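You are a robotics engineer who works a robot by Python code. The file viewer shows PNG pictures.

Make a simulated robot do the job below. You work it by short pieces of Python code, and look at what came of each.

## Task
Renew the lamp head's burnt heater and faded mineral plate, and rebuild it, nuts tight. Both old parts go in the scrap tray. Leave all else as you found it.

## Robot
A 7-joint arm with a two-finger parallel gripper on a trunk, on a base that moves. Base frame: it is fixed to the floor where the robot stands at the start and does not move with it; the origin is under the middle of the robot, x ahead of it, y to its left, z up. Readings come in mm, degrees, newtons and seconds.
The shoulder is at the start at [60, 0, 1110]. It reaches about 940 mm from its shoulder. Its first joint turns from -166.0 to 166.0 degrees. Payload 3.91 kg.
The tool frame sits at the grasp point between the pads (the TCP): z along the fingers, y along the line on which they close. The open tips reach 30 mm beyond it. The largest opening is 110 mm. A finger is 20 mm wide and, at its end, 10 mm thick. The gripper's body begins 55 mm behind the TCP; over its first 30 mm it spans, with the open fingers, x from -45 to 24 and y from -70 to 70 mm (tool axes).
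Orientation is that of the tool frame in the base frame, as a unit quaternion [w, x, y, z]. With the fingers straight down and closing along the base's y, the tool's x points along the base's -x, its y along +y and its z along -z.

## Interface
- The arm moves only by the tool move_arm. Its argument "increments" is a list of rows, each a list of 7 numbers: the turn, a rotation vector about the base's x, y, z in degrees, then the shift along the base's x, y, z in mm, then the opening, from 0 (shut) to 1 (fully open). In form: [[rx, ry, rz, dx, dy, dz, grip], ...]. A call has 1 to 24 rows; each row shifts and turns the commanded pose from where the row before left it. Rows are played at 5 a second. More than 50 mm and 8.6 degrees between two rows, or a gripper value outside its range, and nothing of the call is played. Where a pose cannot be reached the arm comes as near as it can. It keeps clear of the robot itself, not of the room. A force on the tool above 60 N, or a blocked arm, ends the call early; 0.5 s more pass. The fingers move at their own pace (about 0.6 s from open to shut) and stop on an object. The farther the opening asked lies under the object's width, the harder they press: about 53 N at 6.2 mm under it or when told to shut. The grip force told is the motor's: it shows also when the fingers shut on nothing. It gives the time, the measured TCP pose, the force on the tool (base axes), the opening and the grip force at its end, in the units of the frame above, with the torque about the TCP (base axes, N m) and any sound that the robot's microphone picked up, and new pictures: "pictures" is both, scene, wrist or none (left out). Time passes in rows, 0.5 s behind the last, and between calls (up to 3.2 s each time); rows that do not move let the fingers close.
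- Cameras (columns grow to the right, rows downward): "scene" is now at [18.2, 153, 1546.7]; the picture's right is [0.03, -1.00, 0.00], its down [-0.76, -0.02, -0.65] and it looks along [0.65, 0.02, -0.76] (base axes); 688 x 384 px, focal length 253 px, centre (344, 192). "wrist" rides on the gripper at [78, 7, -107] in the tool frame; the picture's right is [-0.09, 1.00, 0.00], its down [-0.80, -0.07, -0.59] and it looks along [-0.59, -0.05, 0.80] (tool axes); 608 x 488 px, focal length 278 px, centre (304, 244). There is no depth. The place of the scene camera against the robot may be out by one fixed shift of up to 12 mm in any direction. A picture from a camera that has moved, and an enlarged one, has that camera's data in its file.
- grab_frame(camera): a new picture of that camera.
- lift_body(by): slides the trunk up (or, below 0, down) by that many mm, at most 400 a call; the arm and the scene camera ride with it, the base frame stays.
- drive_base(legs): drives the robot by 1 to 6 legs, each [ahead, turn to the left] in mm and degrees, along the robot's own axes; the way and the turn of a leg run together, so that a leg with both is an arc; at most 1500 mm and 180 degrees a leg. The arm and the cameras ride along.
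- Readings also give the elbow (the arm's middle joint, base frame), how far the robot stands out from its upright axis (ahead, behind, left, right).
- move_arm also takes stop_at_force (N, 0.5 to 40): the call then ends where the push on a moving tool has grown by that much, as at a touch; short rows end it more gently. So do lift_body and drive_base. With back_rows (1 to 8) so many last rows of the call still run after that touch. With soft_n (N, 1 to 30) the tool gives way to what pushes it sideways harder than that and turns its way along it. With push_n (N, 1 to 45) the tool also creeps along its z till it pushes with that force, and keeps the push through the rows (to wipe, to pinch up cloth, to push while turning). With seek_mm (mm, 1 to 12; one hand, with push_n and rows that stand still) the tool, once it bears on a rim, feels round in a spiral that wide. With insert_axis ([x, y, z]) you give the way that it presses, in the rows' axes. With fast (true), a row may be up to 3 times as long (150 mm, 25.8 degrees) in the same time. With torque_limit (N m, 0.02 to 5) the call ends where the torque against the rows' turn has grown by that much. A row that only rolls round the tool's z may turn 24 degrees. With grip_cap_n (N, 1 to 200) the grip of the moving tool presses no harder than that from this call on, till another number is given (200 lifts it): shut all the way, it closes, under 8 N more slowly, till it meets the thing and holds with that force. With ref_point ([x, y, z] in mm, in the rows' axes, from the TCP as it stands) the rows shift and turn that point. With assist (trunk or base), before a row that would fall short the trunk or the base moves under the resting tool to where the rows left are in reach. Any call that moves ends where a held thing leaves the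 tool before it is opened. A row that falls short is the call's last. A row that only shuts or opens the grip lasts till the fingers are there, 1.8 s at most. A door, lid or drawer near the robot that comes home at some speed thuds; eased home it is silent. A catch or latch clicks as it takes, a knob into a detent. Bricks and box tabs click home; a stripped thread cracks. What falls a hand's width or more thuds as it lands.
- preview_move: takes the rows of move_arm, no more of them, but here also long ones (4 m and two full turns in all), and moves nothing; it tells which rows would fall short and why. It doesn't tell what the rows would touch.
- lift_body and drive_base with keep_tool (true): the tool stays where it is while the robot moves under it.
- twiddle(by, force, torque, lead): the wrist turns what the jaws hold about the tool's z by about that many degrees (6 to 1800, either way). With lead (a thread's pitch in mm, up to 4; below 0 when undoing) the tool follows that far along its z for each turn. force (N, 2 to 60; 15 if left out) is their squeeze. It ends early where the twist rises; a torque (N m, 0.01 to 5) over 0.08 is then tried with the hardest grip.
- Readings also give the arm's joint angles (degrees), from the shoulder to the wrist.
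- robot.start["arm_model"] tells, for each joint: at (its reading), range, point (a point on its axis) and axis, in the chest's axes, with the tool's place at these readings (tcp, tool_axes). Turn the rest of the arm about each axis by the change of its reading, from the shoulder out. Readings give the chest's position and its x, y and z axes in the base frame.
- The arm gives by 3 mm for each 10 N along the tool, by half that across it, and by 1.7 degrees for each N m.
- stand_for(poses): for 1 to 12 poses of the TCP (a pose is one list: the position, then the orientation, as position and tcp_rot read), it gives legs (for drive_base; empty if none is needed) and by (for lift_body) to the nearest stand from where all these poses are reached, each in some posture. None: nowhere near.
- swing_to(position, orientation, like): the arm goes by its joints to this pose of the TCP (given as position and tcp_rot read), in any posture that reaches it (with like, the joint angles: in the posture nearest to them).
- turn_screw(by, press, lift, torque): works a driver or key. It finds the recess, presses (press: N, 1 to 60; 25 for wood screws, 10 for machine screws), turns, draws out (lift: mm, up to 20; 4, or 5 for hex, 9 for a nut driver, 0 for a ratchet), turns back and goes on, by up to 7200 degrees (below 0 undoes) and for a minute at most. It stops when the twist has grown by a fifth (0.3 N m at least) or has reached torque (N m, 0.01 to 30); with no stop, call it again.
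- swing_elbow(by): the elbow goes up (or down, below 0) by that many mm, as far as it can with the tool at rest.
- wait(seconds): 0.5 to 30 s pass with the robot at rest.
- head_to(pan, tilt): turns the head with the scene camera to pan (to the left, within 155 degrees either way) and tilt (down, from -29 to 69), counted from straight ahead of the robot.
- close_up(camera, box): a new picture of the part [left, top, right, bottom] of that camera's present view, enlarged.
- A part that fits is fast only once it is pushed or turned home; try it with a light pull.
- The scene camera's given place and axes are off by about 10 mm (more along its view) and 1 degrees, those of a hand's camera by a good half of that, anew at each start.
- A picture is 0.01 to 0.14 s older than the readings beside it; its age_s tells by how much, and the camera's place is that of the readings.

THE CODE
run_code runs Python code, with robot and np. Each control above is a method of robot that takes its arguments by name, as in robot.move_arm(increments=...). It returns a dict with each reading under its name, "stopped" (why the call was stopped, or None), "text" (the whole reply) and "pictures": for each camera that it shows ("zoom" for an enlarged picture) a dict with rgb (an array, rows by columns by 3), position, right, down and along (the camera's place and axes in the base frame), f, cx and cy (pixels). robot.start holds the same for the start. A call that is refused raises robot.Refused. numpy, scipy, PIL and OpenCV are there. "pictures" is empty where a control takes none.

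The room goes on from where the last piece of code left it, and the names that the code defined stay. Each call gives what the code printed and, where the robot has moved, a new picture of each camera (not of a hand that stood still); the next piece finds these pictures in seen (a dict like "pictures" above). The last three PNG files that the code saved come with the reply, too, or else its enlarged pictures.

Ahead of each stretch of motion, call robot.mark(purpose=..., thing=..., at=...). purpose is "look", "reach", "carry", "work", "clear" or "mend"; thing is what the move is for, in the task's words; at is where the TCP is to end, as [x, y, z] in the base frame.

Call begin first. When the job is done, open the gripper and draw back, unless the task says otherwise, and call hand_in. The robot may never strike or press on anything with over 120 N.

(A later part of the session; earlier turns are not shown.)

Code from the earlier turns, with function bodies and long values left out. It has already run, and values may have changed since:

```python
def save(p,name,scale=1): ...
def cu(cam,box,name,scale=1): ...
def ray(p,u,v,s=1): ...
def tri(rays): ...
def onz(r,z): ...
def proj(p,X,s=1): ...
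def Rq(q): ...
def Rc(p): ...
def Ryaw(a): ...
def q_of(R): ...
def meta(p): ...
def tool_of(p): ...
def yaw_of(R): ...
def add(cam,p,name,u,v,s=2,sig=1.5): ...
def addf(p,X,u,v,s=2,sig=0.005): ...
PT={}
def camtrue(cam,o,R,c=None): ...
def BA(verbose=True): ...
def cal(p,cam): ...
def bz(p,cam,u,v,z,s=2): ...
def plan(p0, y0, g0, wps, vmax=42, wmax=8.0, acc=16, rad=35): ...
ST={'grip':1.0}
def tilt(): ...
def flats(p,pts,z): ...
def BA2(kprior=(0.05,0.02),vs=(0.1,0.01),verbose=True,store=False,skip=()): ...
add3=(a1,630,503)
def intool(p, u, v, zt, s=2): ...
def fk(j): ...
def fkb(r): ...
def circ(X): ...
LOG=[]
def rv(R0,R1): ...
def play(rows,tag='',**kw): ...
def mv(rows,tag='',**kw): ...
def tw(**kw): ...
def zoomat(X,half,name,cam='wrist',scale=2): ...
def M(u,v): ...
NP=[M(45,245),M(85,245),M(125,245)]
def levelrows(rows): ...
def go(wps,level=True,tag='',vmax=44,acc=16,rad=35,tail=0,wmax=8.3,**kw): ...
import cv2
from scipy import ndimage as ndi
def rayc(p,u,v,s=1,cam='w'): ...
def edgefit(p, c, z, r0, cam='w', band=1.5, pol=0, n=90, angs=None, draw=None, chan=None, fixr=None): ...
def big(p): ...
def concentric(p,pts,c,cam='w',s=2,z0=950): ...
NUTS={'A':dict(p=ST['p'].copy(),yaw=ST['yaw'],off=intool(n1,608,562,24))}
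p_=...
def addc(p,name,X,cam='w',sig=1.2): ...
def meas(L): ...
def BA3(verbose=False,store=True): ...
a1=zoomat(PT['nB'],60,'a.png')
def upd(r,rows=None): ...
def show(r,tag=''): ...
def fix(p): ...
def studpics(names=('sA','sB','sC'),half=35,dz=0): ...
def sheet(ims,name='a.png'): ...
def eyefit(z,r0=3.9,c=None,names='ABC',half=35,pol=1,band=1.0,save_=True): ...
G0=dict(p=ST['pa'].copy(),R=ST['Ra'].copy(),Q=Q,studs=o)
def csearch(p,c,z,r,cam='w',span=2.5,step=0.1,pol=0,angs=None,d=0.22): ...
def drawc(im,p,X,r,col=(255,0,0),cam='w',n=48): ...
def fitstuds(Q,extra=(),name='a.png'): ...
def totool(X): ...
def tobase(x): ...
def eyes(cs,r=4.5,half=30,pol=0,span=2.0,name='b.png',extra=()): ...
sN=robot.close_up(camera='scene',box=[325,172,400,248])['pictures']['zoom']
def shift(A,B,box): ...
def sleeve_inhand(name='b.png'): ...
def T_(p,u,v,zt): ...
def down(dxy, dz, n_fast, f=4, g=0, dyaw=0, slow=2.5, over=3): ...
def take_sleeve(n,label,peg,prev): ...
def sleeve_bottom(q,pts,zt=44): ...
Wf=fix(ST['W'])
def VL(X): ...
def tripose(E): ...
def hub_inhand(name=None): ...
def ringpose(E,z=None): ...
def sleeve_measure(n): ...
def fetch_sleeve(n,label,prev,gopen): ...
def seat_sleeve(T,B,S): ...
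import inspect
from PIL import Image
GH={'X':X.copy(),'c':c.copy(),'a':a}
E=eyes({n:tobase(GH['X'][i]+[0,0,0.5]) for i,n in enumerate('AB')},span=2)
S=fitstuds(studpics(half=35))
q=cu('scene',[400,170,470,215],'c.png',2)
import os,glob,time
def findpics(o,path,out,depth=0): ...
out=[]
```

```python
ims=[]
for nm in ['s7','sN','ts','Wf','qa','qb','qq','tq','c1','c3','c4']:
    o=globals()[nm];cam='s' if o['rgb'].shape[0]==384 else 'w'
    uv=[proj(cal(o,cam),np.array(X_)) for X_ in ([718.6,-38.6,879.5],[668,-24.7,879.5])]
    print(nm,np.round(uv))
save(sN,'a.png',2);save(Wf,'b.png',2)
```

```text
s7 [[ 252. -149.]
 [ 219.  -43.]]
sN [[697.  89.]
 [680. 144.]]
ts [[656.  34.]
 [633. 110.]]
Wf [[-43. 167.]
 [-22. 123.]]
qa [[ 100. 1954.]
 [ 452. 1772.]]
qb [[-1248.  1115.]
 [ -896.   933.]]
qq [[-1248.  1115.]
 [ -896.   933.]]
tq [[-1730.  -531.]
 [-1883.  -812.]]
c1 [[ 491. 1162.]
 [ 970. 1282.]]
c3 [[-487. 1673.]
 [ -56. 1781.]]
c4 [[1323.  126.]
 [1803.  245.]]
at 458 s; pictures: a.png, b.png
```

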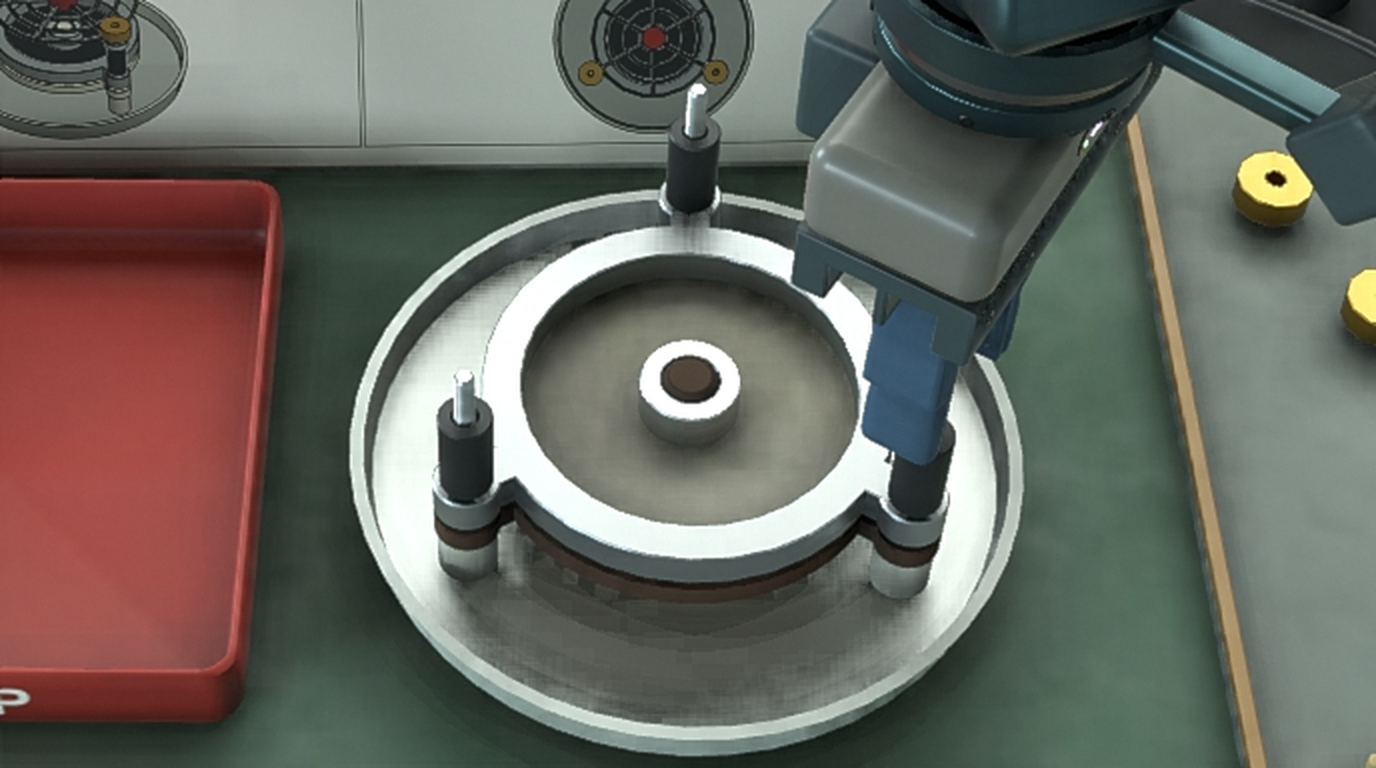

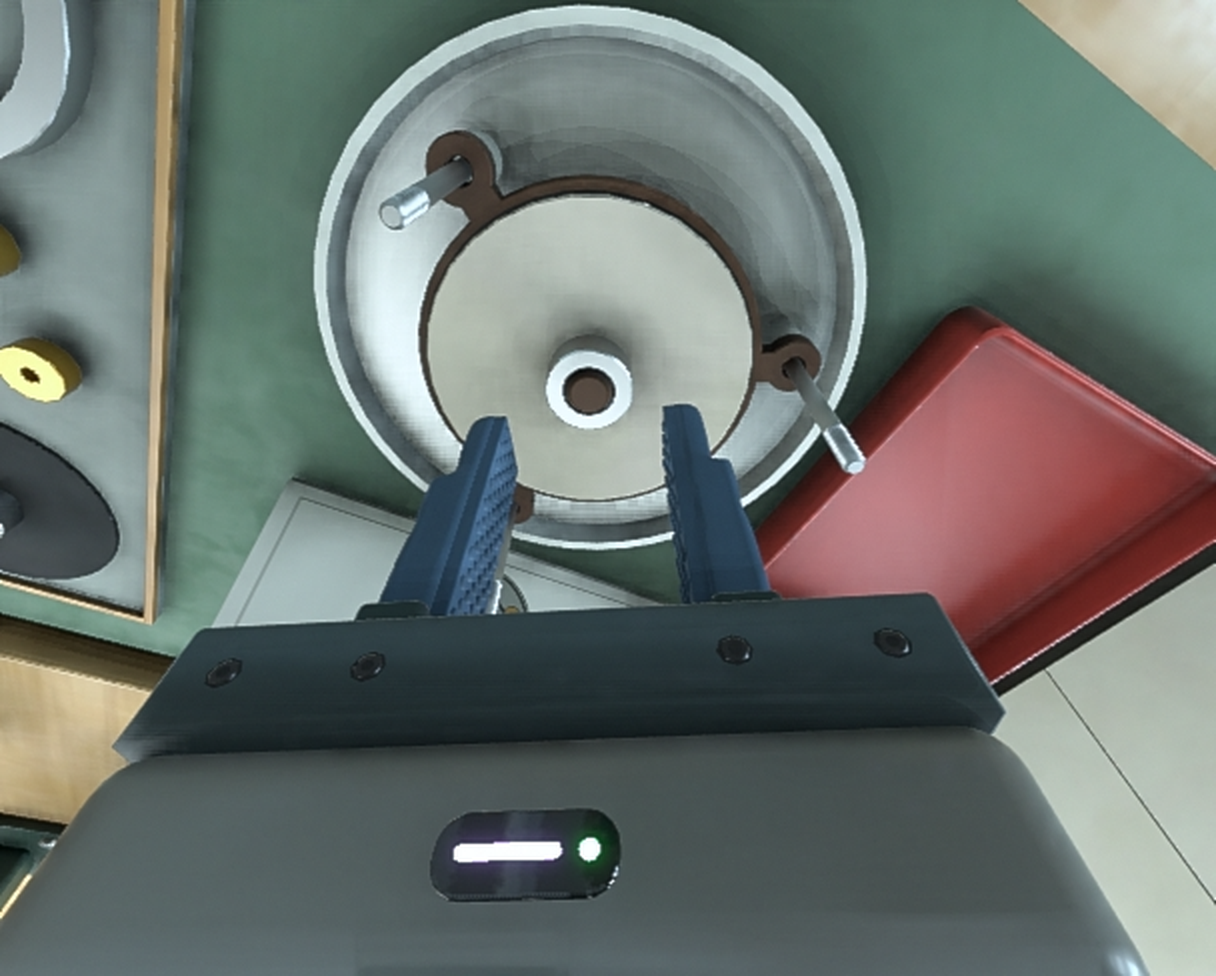

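```python
NN={'A':np.array([712.4,1.1]),'C':np.array([668.1,-24.7]),'B':np.array([724.8,-78.4])}
for n,pts in {'A':[(507,348),(500,322),(475,302),(442,294),(410,296),(385,311),(376,335),(384,360),(407,378),(441,387),(474,385),(498,371)]}.items():
    X_=np.array([bz(q,'s',u,v,879.5) for u,v in pts]);d=X_[:,:2]-X_[:,:2].mean(0);print(n,X_.mean(0),np.degrees(np.angle(np.exp(12j*np.arctan2(d[:,1],d[:,0])).mean()))/12)
p=ST['p'].copy();y=ST['yaw']
robot.mark(purpose='reach',thing='first brass nut',at=[*NN['A'],901])
r=go([([p[0],p[1],1025],y,36),([660,50,1015],78,38),([*NN['A'],965],83,38),([*NN['A'],922],83,38)],rad=22,acc=13,vmax=40)
qn=zoomat(np.r_[NN['A'],879.5],45,'a.png')
```

```text
A [711.98   0.77 879.5 ] -0.6285507233216384
 p [712.44   1.07 921.96] act [ 0.3  -0.23 -0.19] yaw 82.99 tilt [ 0.   -0.01] actrot [-0.01  0.16 -0.12] | F [1.0, 0.2, 0.9] T [-0.01, -0.01, 0.01] w 37.5 gf 0.0 t 460.4
     dev [ 0.38 -0.3  -0.26] j [27.1, 47.3, 27.1, 93.8, -27.8, 45.9, -63.6] elb [446.7, -74.0, 1346.7] 51.0 stop: None
at 460 s; pictures: scene, wrist, a.png
```

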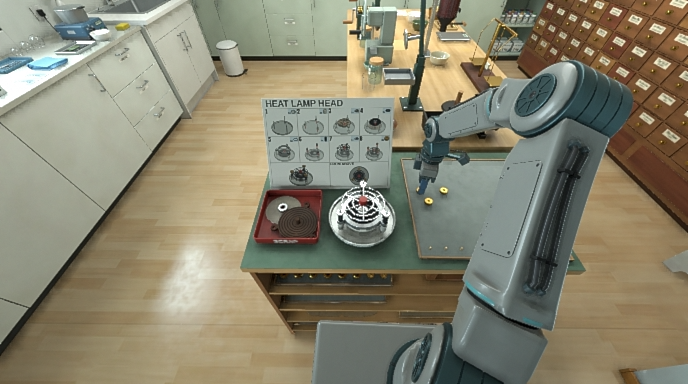

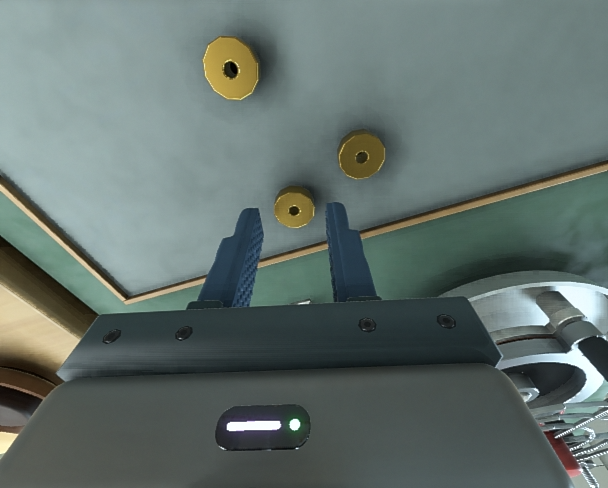

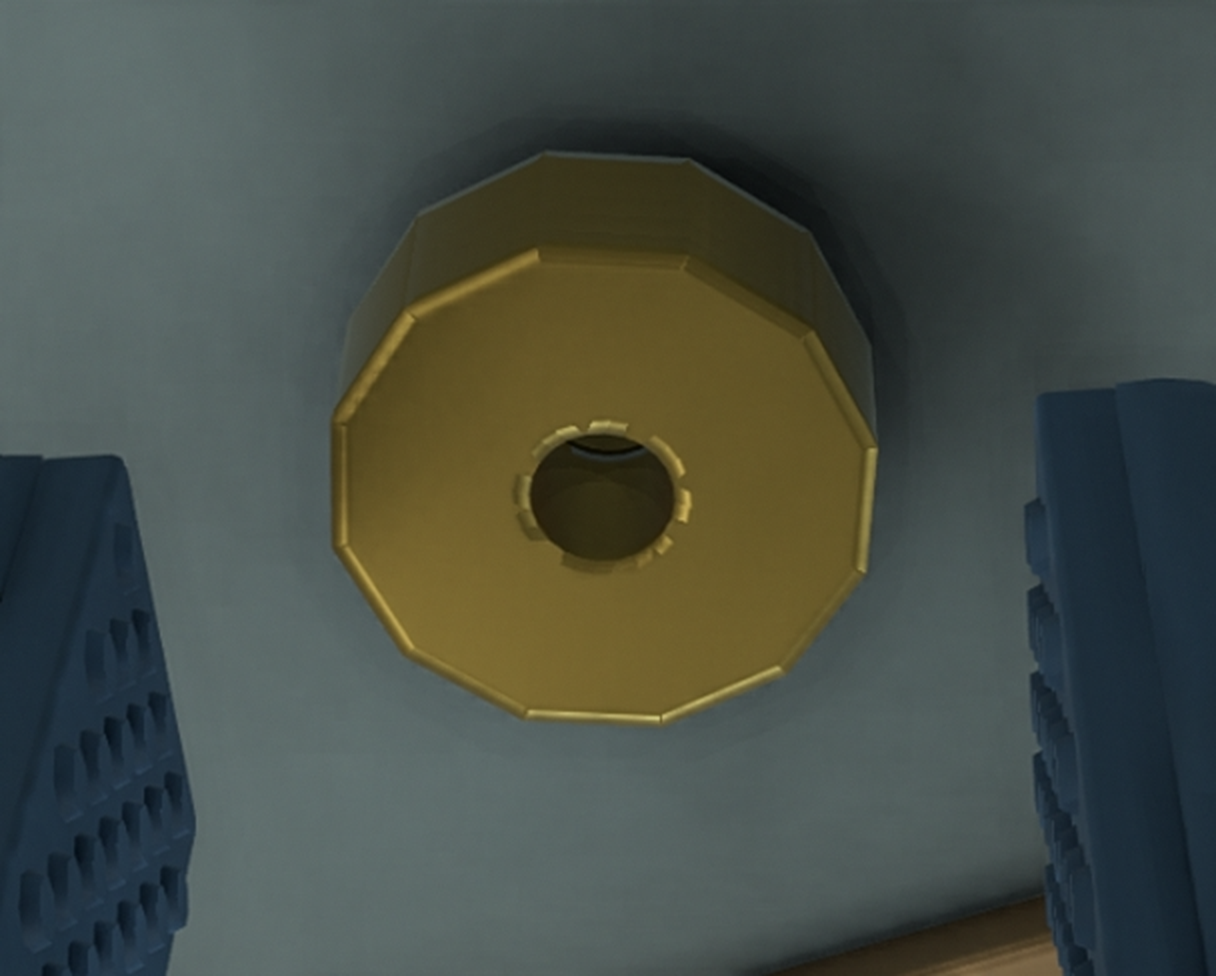

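```python
from scipy.optimize import minimize
def nutfit(p,c,z,R=None,span=2.0,ang=None,name=None,d=0.18,mask=None):
    # 12-gon outline of the nut's top (outer edge of the chamfer lies 0.4 lower; use inner crease + outer edge)
    q=cal(p,'w');g=ndi.gaussian_filter(p['rgb'].astype(float)@np.array([1,0.5,-1.0]),0.8)
    t=np.linspace(-0.35,0.35,5)
    def score(x):
        a=np.radians(x[2]+15+30*np.arange(12));n=np.c_[np.cos(a),np.sin(a)];tt=np.c_[-n[:,1],n[:,0]];ap=x[3]*np.cos(np.radians(15));s=2*x[3]*np.sin(np.radians(15))
        def samp(e):
            X=x[:2]+(ap+e)*n[:,None,:]+s*t[None,:,None]*tt[:,None,:];X=np.concatenate([X,np.full((12,5,1),z)],2)-q['position'];zz=X@q['along']
            return ndi.map_coordinates(g,[q['cy']+q['f']*(X@q['down'])/zz-0.5,q['cx']+q['f']*(X@q['right'])/zz-0.5],order=1,mode='nearest')
        return np.log1p(np.maximum(samp(-d)-samp(d),0)/3).mean()
    best=max(((score(np.array([c[0]+dx,c[1]+dy,a,R or 13.0])),dx,dy,a) for dx in np.arange(-span,span+.01,0.25) for dy in np.arange(-span,span+.01,0.25) for a in (np.arange(0,30,3.) if ang is None else [ang])))
    x0=np.array([c[0]+best[1],c[1]+best[2],best[3],R or 13.0])
    s=minimize(lambda x:-score(x),x0,method='Nelder-Mead',options=dict(initial_simplex=np.vstack([x0,x0+np.diag([.15,.15,1.5,.15])]),xatol=0.005,fatol=1e-4))
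    x=s.x;im=big(p)
    for k in range(12):
        a=np.radians(x[2]+30*k);cv2.circle(im,tuple(int(round(v*16)) for v in proj(q,[x[0]+x[3]*np.cos(a),x[1]+x[3]*np.sin(a),z],2)-0.5),40,(255,0,0),-1,cv2.LINE_AA,4)
    return np.r_[x[:2],z],x[2]%30,x[3],-s.fun,im
ims=[]
for n in 'ACB':
    qn=zoomat(np.r_[NN[n],879.5],45,None)
    X_,a_,R_,s_,im=nutfit(qn,NN[n],879.1);H_,sc=csearch(qn,X_,879.0,3.4,span=0.8,step=0.04,pol=1);drawc(im,qn,H_,3.4);ims.append(im)
    print(n,X_,'corner %.1f R %.2f s %.2f'%(a_,R_,s_),'hole',H_,'tool',totool(X_))
sheet(ims,'a.png')
```

```text
A [712.66   1.68 879.1 ] corner 0.2 R 12.97 s 2.83 hole [712.74   1.84 879.  ] tool [-0.84  0.04 42.67]
C [668.26 -23.83 879.1 ] corner 12.8 R 13.05 s 3.15 hole [668.3  -23.71 879.  ] tool [29.98 40.95 42.81]
B [724.83 -77.99 879.1 ] corner 0.4 R 12.95 s 3.28 hole [724.99 -77.99 879.  ] tool [ 76.7  -21.92  42.65]
at 460 s; pictures: a.png
```

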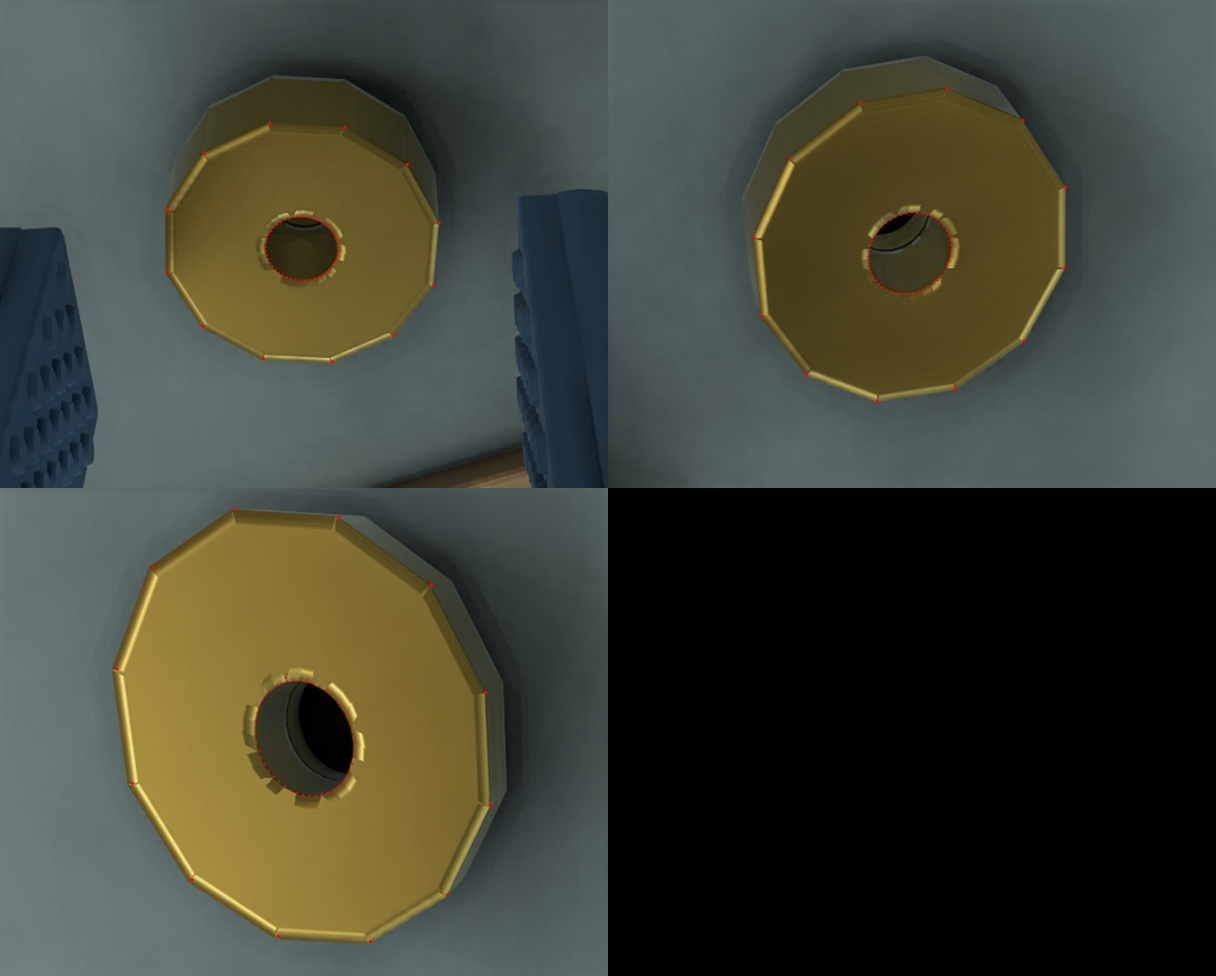

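```python
NN={'A':np.array([712.66,1.70]),'C':np.array([668.26,-23.83]),'B':np.array([724.83,-77.99])};NY={'A':75.2,'C':87.8,'B':75.4}
def picknut(Xn,yaw,z=901.0):
    d=np.r_[Xn[:2],z]-ST['p']-np.r_[0.5*(ST['pa']-ST['p'])[:2],0];dy=yaw-ST['yaw']
    return mv([[0,0,dy*0.5,d[0]*0.6,d[1]*0.6,d[2]*0.3,38],[0,0,dy*0.5,d[0]*0.4,d[1]*0.4,d[2]*0.38,37],[0,0,0,0,0,d[2]*0.24,36],[0,0,0,0,0,d[2]*0.08,34],[0,0,0,0,0,0,0]],grip_cap_n=20)
def nutinhand(zt,name='a.png'):
    X0=tobase(np.array([0,0,zt]));qn=zoomat(X0,50,None)
    X_,a_,R_,s_,im=nutfit(qn,X0,X0[2]);H_,sc=csearch(qn,X_,X0[2]-0.1,3.4,span=0.8,step=0.04,pol=1);drawc(im,qn,H_,3.4)
    Image.fromarray(im).save(name)
    print(X_,'corner %.1f R %.2f s %.2f'%(a_,R_,s_),'tool',totool(X_),'hole tool',totool(H_));return X_,H_,R_,a_
r=picknut(NN['A'],NY['A'])
X_,H_,R_,a_=nutinhand(ST['pa'][2]-879.1)
```

```text
p [712.45   1.89 900.59] act [-0.09  0.11 -0.4 ] yaw 75.21 tilt [-0.   -0.06] actrot [-0.    0.11  0.03] | F [-0.6, 0.4, -0.6] T [0.0, 0.0, 0.04] w 24.1 gf 15.4 t 462.9
     dev [-0.22  0.27 -1.16] j [25.0, 48.9, 24.3, 93.8, -26.8, 43.4, -56.5] elb [458.2, -67.3, 1336.8] 51.0 stop: None
[712.46   2.04 879.1 ] corner 29.9 R 12.77 s 2.53 tool [-0.08 -0.14 21.09] hole tool [-0.03  0.22 21.19]
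at 463 s; pictures: scene, wrist, a.png
```

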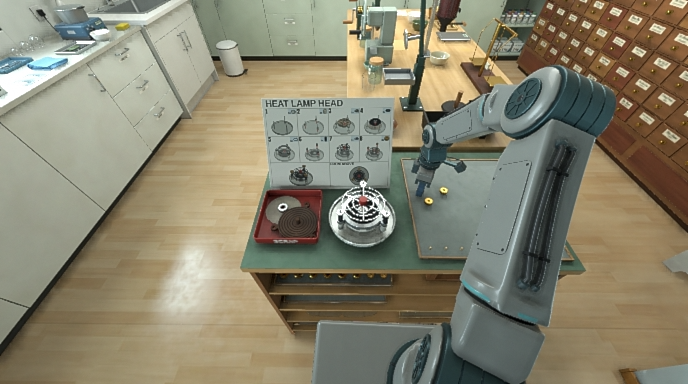

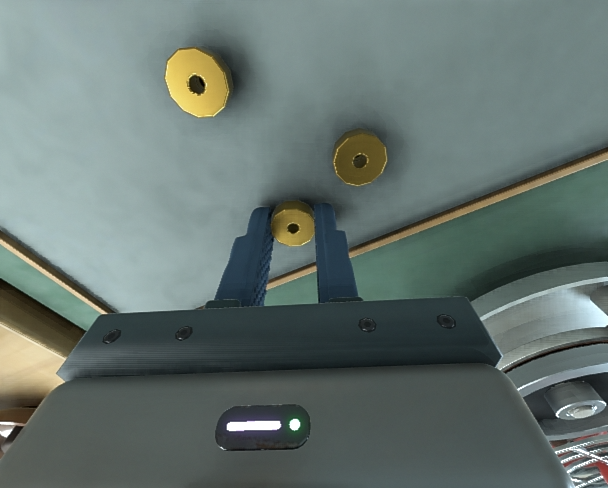

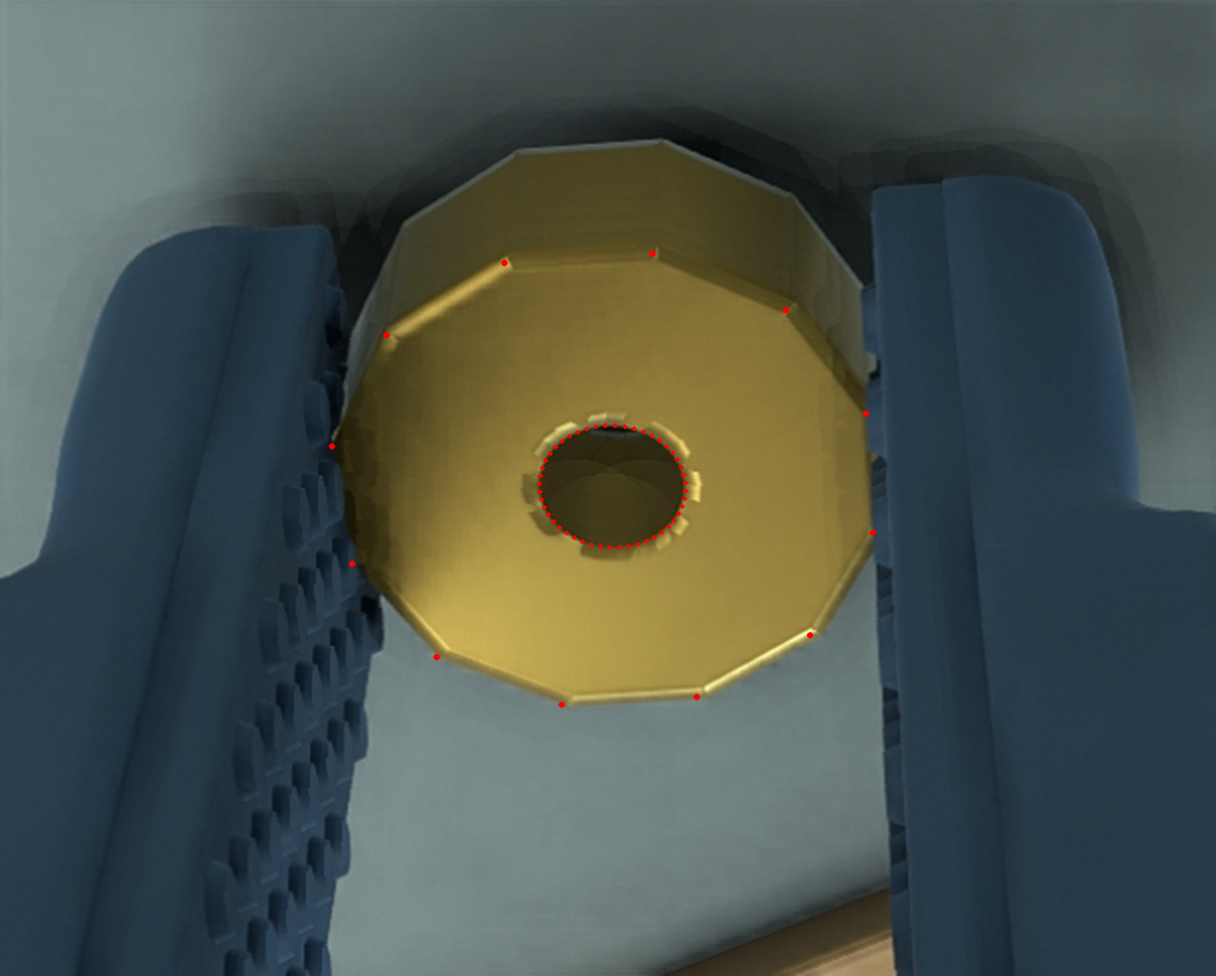

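```python
NH={'hole':totool(H_)}
p=ST['p'].copy();y=ST['yaw'];T=PT['sC'][:2]+[0.1,0.4]
robot.mark(purpose='carry',thing='first brass nut',at=[*T,997])
r=go([([p[0],p[1],960],y,0),([680,90,1050],y,0),([*T,1055],y,0),([*T,1038],y,0)],rad=22,acc=12,vmax=40)
X_,H_,R_,a_=nutinhand(21.1,'b.png')
S=fitstuds(studpics(('sC',),half=30));print(S['sC'],totool(S['sC']))
```

```text
p [ 636.53  193.66 1038.  ] act [-0.05 -0.48  0.01] yaw 75.22 tilt [-0.    0.01] actrot [ 0.05 -0.15  0.02] | F [-0.1, -0.6, 0.2] T [0.02, -0.02, 0.03] w 24.1 gf 16.1 t 465.7
     dev [-0.06 -0.62  0.01] j [10.3, 31.5, 32.1, 100.5, -20.2, 53.7, -38.1] elb [387.7, 19.6, 1421.1] 51.0 stop: None
[ 636.47  193.2  1016.91] corner 29.9 R 12.86 s 2.36 tool [ 0.02  0.07 21.1 ] hole tool [-0.03  0.2  21.2 ]
sC [-0.1  -0.22  0.  ] 2.44
[636.33 193.1  970.45] [ 0.23  0.28 67.56]
at 466 s; pictures: scene, wrist, b.png, a.png
```

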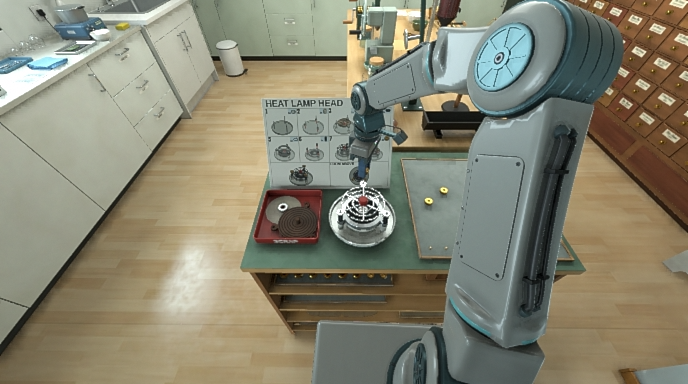

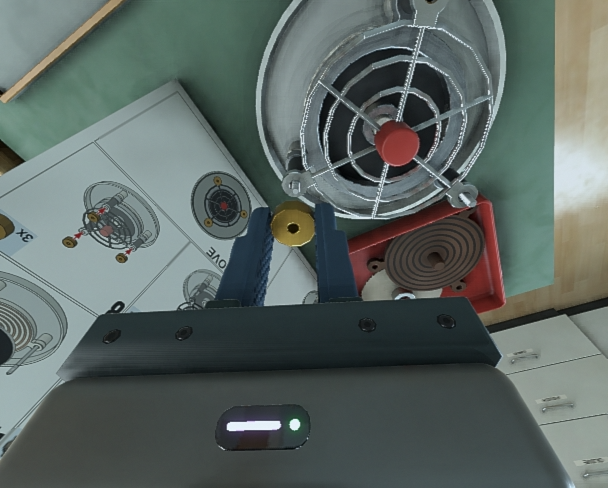

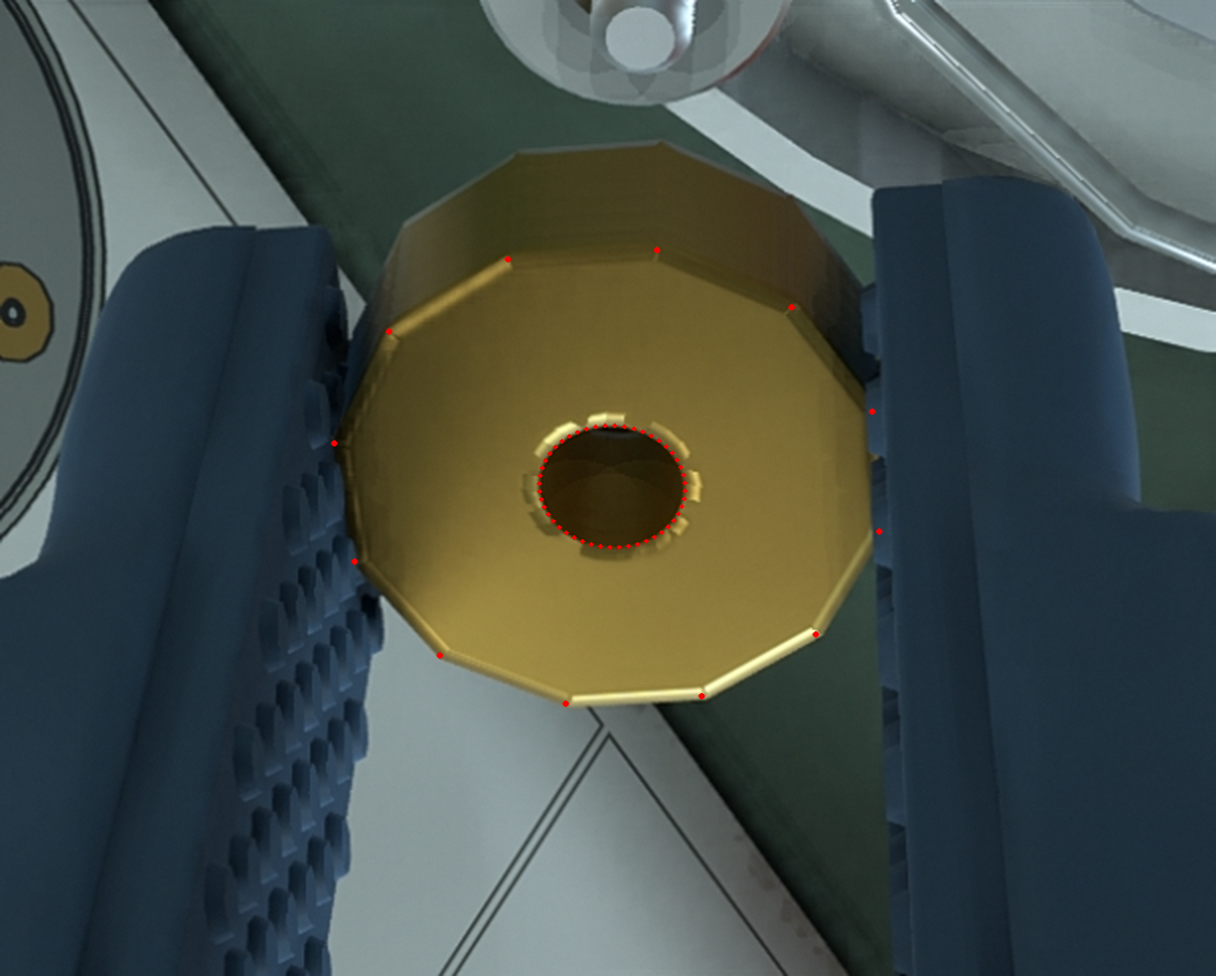

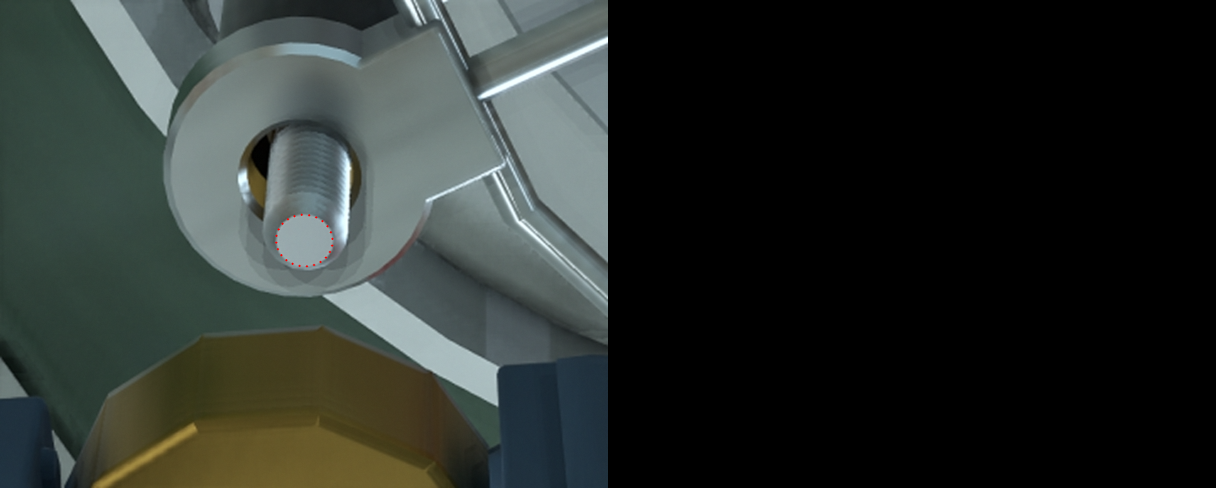

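```python
cor=(S['sC']-tobase(np.r_[NH['hole'][:2],totool(S['sC'])[2]]))[:2]+0.5*(ST['pa']-ST['p'])[:2];print(cor)
r=down(cor,ST['p'][2]-996.6,0,f=5,over=3)
print(ST['p'],ST['pa'])
X_,H_,R_,a_=nutinhand(21.1,'b.png')
cu('scene',[345,165,385,200],'c.png',2)
```

```text
[-0.15 -0.47]
 p [636.47 193.39 996.24] act [0.11 0.23 0.  ] yaw 75.21 tilt [0.   0.05] actrot [-0.01 -0.09 -0.  ] | F [-0.5, 0.0, 0.7] T [0.02, -0.01, 0.0] w 24.1 gf 15.6 t 468.5
     dev [0.31 0.62 2.64] j [8.7, 35.0, 30.0, 102.3, -22.6, 48.6, -36.2] elb [403.6, 26.1, 1407.6] 51.0 stop: stopped in row 11: the force on the tool changed by as much as was asked; the commanded pose now lies on the row's line, as far along as the tool got
[636.47 193.39 996.24] [636.58 193.62 996.24]
[636.81 193.77 975.14] corner 29.7 R 12.82 s 2.47 tool [-0.2  -0.13 21.1 ] hole tool [-0.11  0.22 21.2 ]
at 468 s; pictures: scene, wrist, b.png, c.png
```

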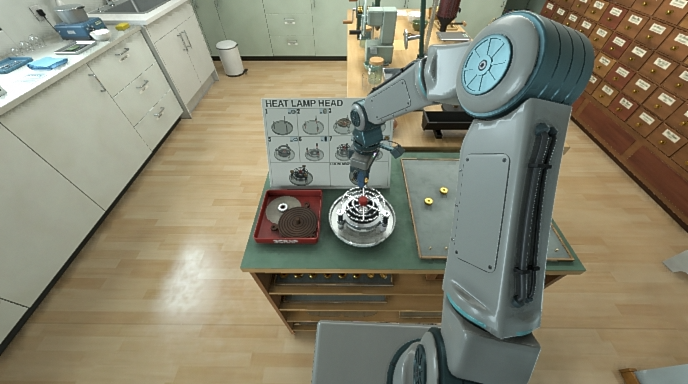

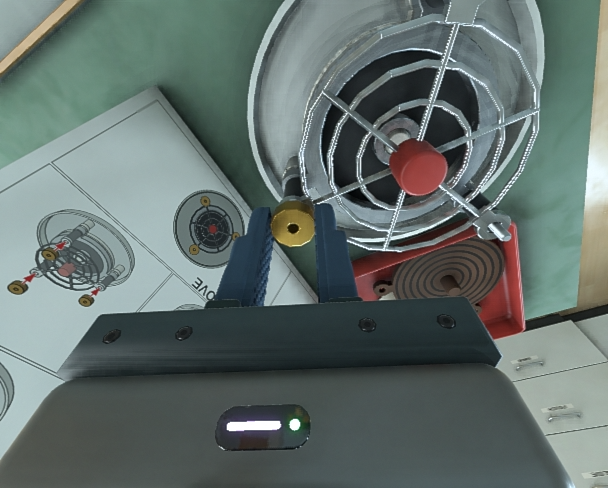

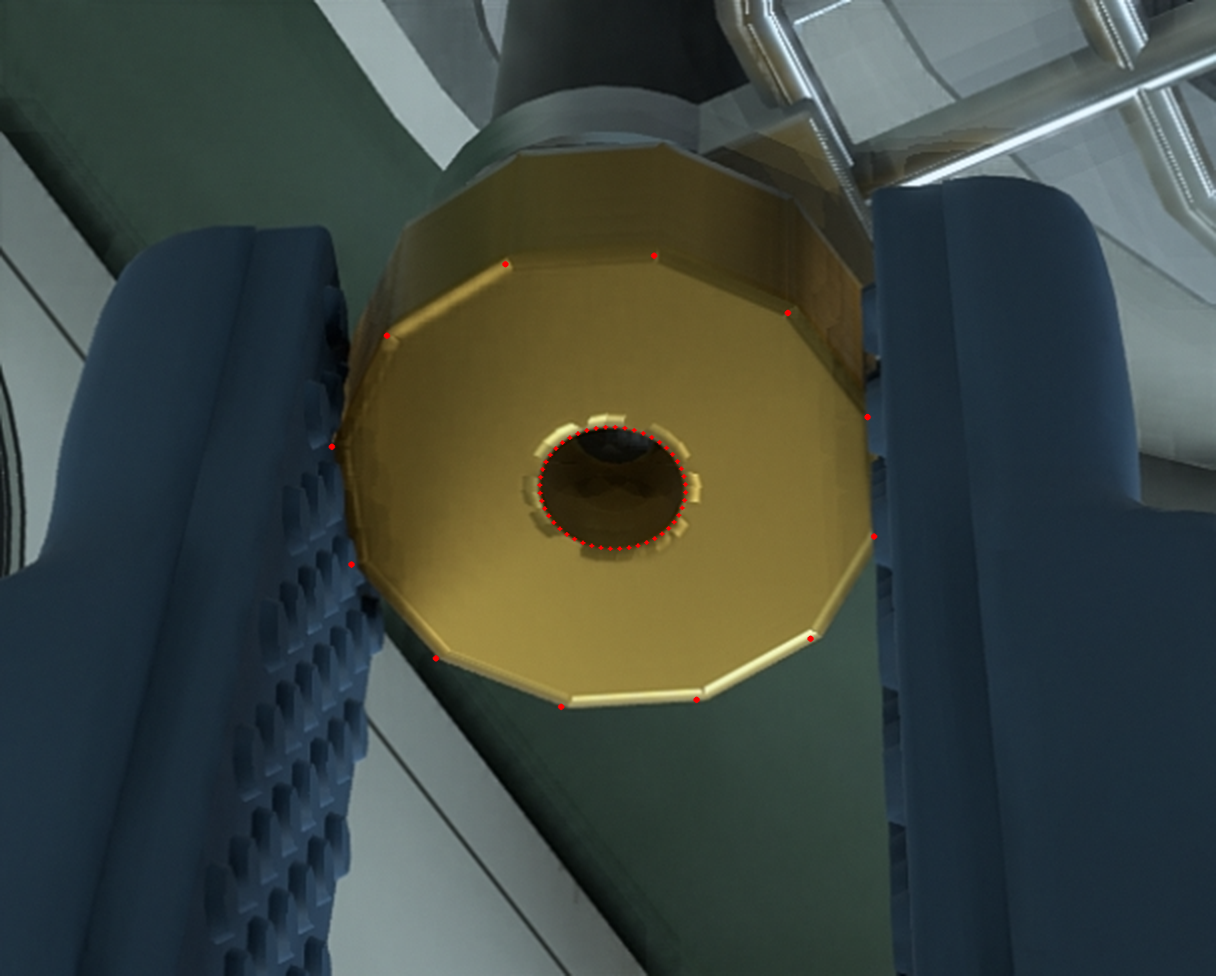

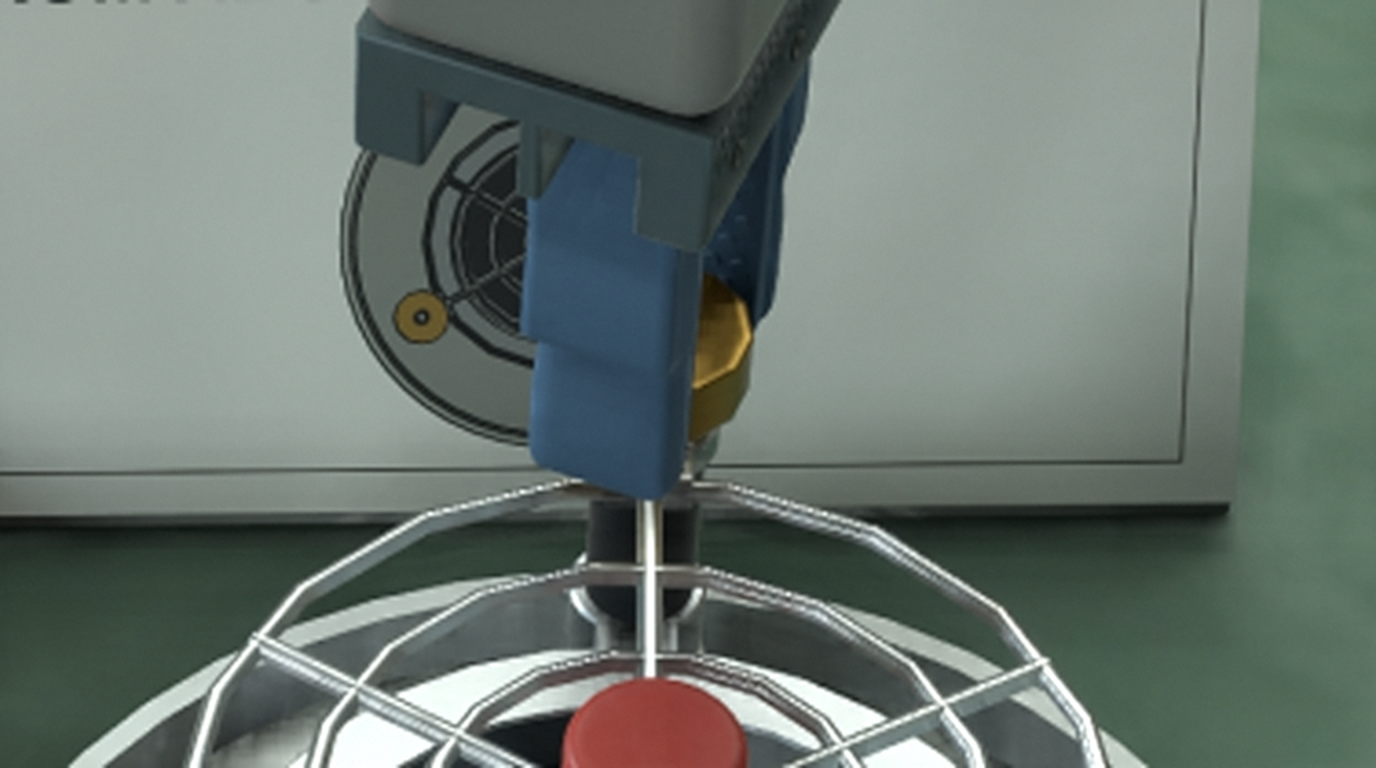

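```python
robot.mark(purpose='work',thing='first brass nut',at=[636.5,193.5,993.2])
r=tw(by=1500,force=15,torque=0.25,lead=1.0)
print(r['text'])
cu('scene',[325,165,400,248],'c.png',2)
X0=np.array([636.4,193.5,972.1]);qn=zoomat(X0,50,'b.png')
```

```text
p [636.13 193.45 993.41] act [ 0. -0.  0.] yaw -175.86 tilt [-0.82 -0.27] actrot [-0. -0.  0.] | F [0.0, 0.06, -0.05] T [0.01, 0.01, -0.01] w 38.7 gf 0.0 t 529.0
     dev [ 0.41 -0.07  0.45] j [-42.9, 38.4, -40.6, 102.3, 32.3, 51.5, 170.4] elb [342.0, 195.3, 1391.5] 51.0 stop: None
     ['fingers rolled: 1150.0', 'strokes: 7']
clock: 529.0
position: [636.6, 192.8, 993.3]
tcp_rot: [-0.007, 0.999, 0.036, -0.002]
force: [0.3, 0.3, -0.6]
mean force: [0.0, 0.06, -0.05]
ft_torque: [0.01, 0.01, -0.01]
gripper_width: 38.7
grasp_force: 0.0
joint angles: [-42.9, 38.4, -40.6, 102.3, 32.3, 51.5, 170.4]
elbow: [342.0, 195.3, 1391.5]
trunk travel left (down, up): [-559.0, 51.0]
robot x, y, heading: [99.3, 1.9, 6.9]
stands out: [660.0, 257.0, 258.0, 258.0]
chest position: [99.4, 6.8, 1113.9]
chest axes: [[0.9925, 0.122, -0.0001], [-0.122, 0.9925, -0.0002], [0.0, 0.0002, 1.0]]
head pan, tilt: [1.8, 49.7]
fingers rolled: 1150.0
strokes: 7
at 529 s; pictures: scene, wrist, c.png, b.png
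```

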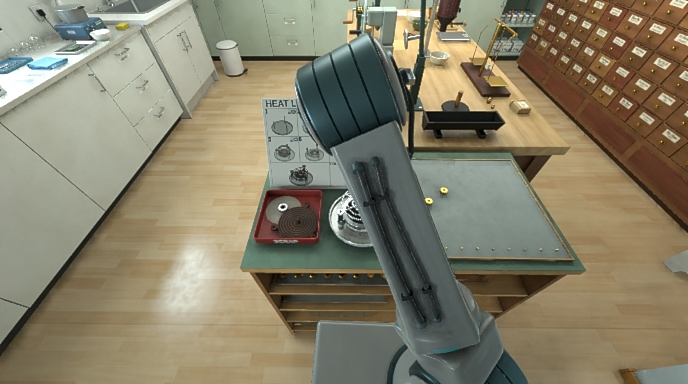

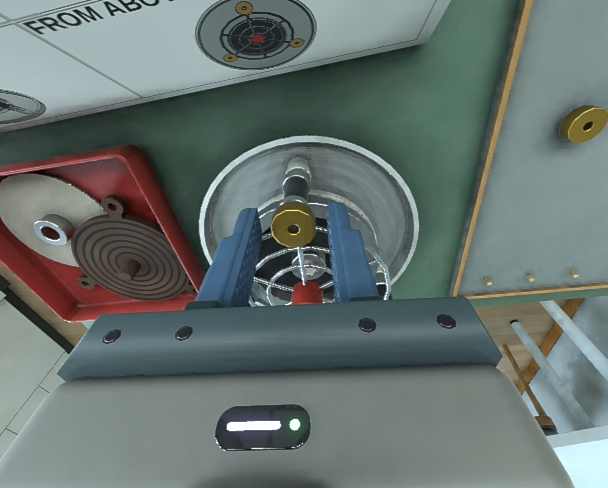

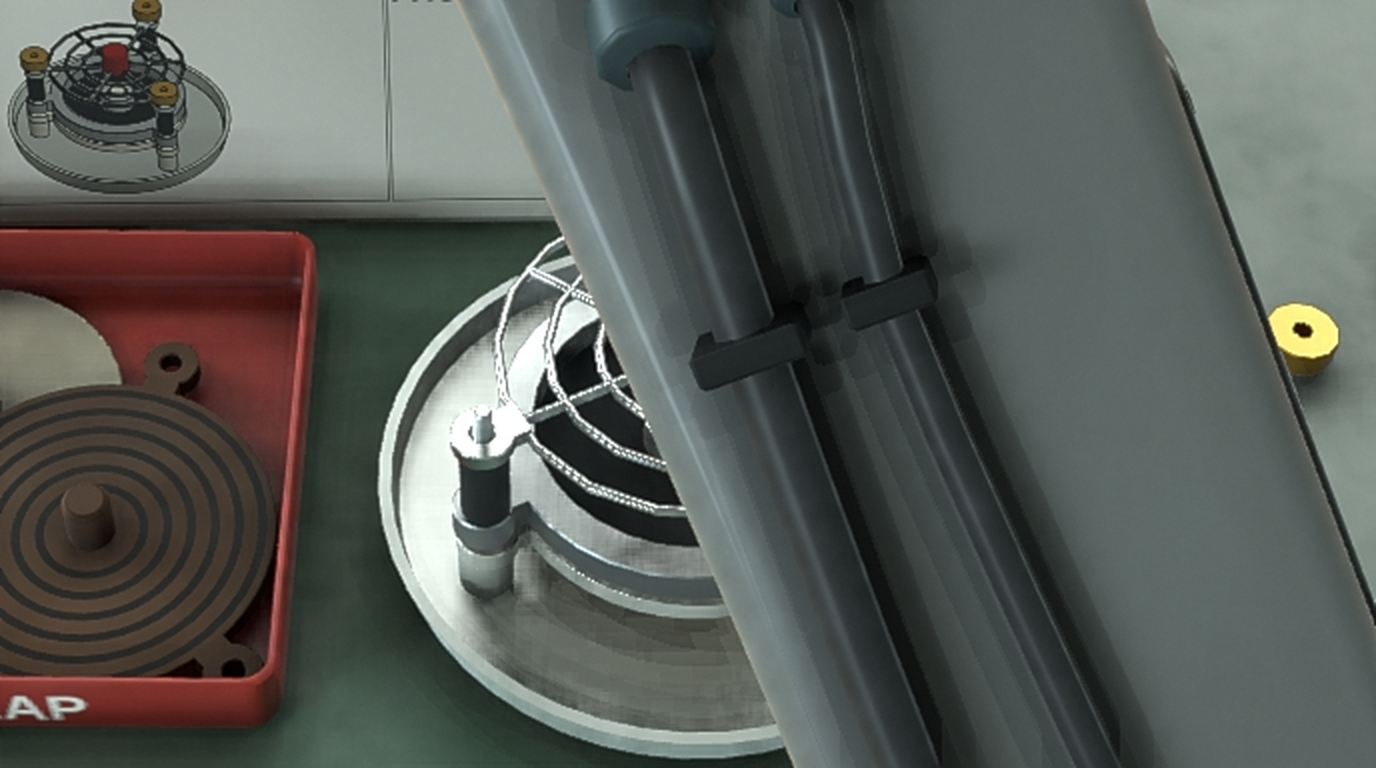

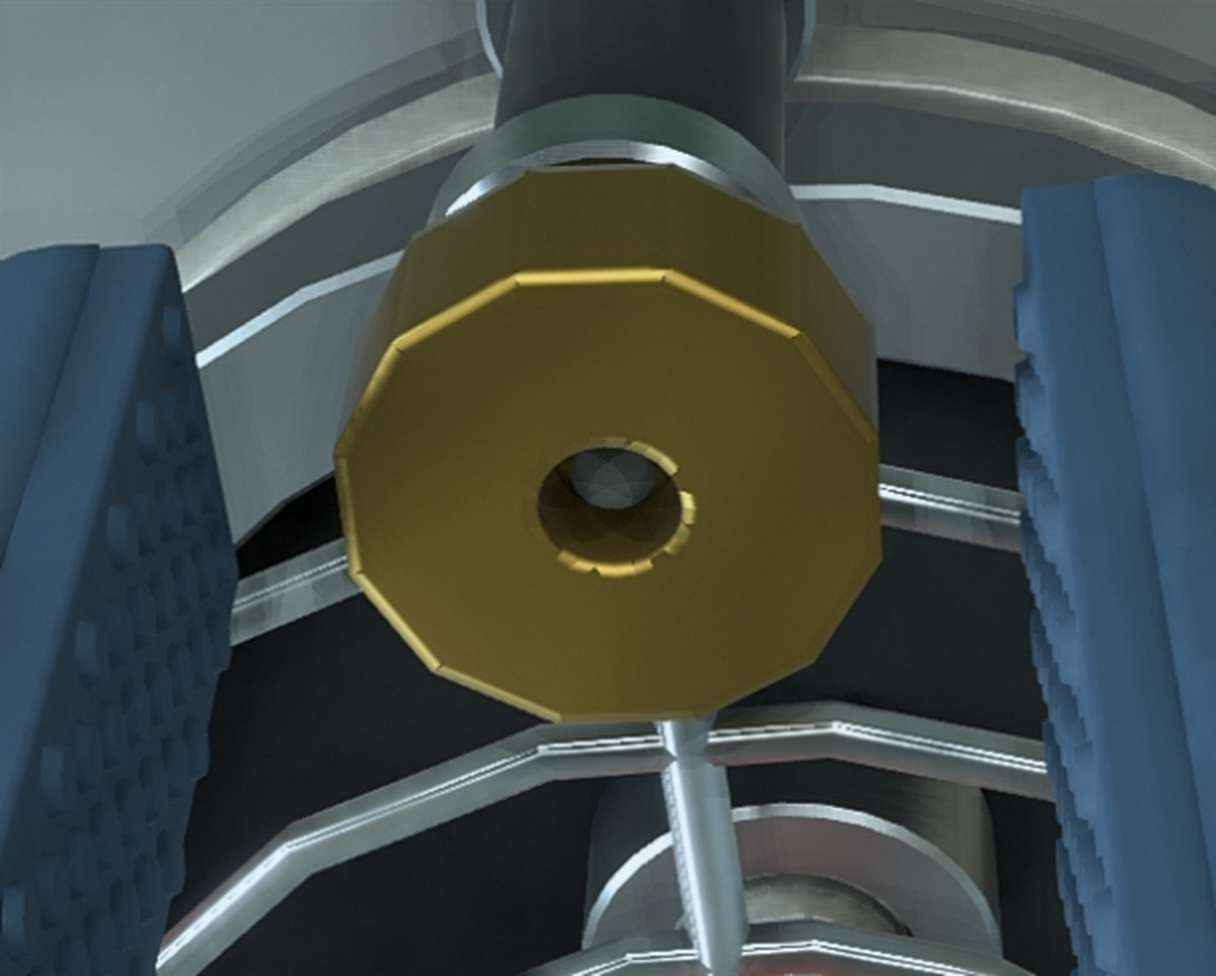

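```python
X_,a_,R_,s_,im=nutfit(qn,X0,972.1);H_,sc=csearch(qn,X_,972.0,3.4,span=0.8,step=0.04,pol=1);print(X_,a_,R_,H_,totool(X_))
sheet([big(a1),big(add3[0]),big(p_),big(qn)],'a.png')
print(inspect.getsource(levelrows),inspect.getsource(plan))
```

```text
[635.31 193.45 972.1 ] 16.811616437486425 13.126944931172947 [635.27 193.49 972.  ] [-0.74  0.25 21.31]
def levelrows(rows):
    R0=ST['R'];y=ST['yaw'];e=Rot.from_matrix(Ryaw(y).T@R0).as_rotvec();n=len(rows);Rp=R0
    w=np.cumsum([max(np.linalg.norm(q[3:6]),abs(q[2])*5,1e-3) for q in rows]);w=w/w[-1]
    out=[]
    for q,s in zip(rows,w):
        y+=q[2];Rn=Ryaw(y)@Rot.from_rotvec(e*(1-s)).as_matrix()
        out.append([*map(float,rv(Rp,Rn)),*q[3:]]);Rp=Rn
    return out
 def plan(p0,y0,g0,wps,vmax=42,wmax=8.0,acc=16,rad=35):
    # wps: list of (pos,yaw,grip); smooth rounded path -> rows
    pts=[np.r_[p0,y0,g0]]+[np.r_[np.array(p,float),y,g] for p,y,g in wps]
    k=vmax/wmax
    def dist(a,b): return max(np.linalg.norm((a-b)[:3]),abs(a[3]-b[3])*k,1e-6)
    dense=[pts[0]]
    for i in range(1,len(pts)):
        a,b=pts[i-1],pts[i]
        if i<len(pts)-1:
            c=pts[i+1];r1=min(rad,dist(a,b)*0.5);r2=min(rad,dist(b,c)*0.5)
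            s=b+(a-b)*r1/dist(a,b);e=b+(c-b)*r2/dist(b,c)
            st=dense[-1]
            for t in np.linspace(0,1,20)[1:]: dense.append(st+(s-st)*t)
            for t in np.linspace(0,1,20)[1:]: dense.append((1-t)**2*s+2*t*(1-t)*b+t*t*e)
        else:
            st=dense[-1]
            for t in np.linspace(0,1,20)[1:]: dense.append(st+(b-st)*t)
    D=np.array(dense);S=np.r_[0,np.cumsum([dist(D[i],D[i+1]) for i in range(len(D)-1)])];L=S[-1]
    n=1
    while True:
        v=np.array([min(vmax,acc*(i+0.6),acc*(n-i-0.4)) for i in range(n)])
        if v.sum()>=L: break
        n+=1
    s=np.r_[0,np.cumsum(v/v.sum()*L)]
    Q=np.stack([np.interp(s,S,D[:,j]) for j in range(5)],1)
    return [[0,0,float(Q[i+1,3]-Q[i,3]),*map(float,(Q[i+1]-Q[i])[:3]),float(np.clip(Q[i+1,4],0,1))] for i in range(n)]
at 529 s; pictures: a.png
```

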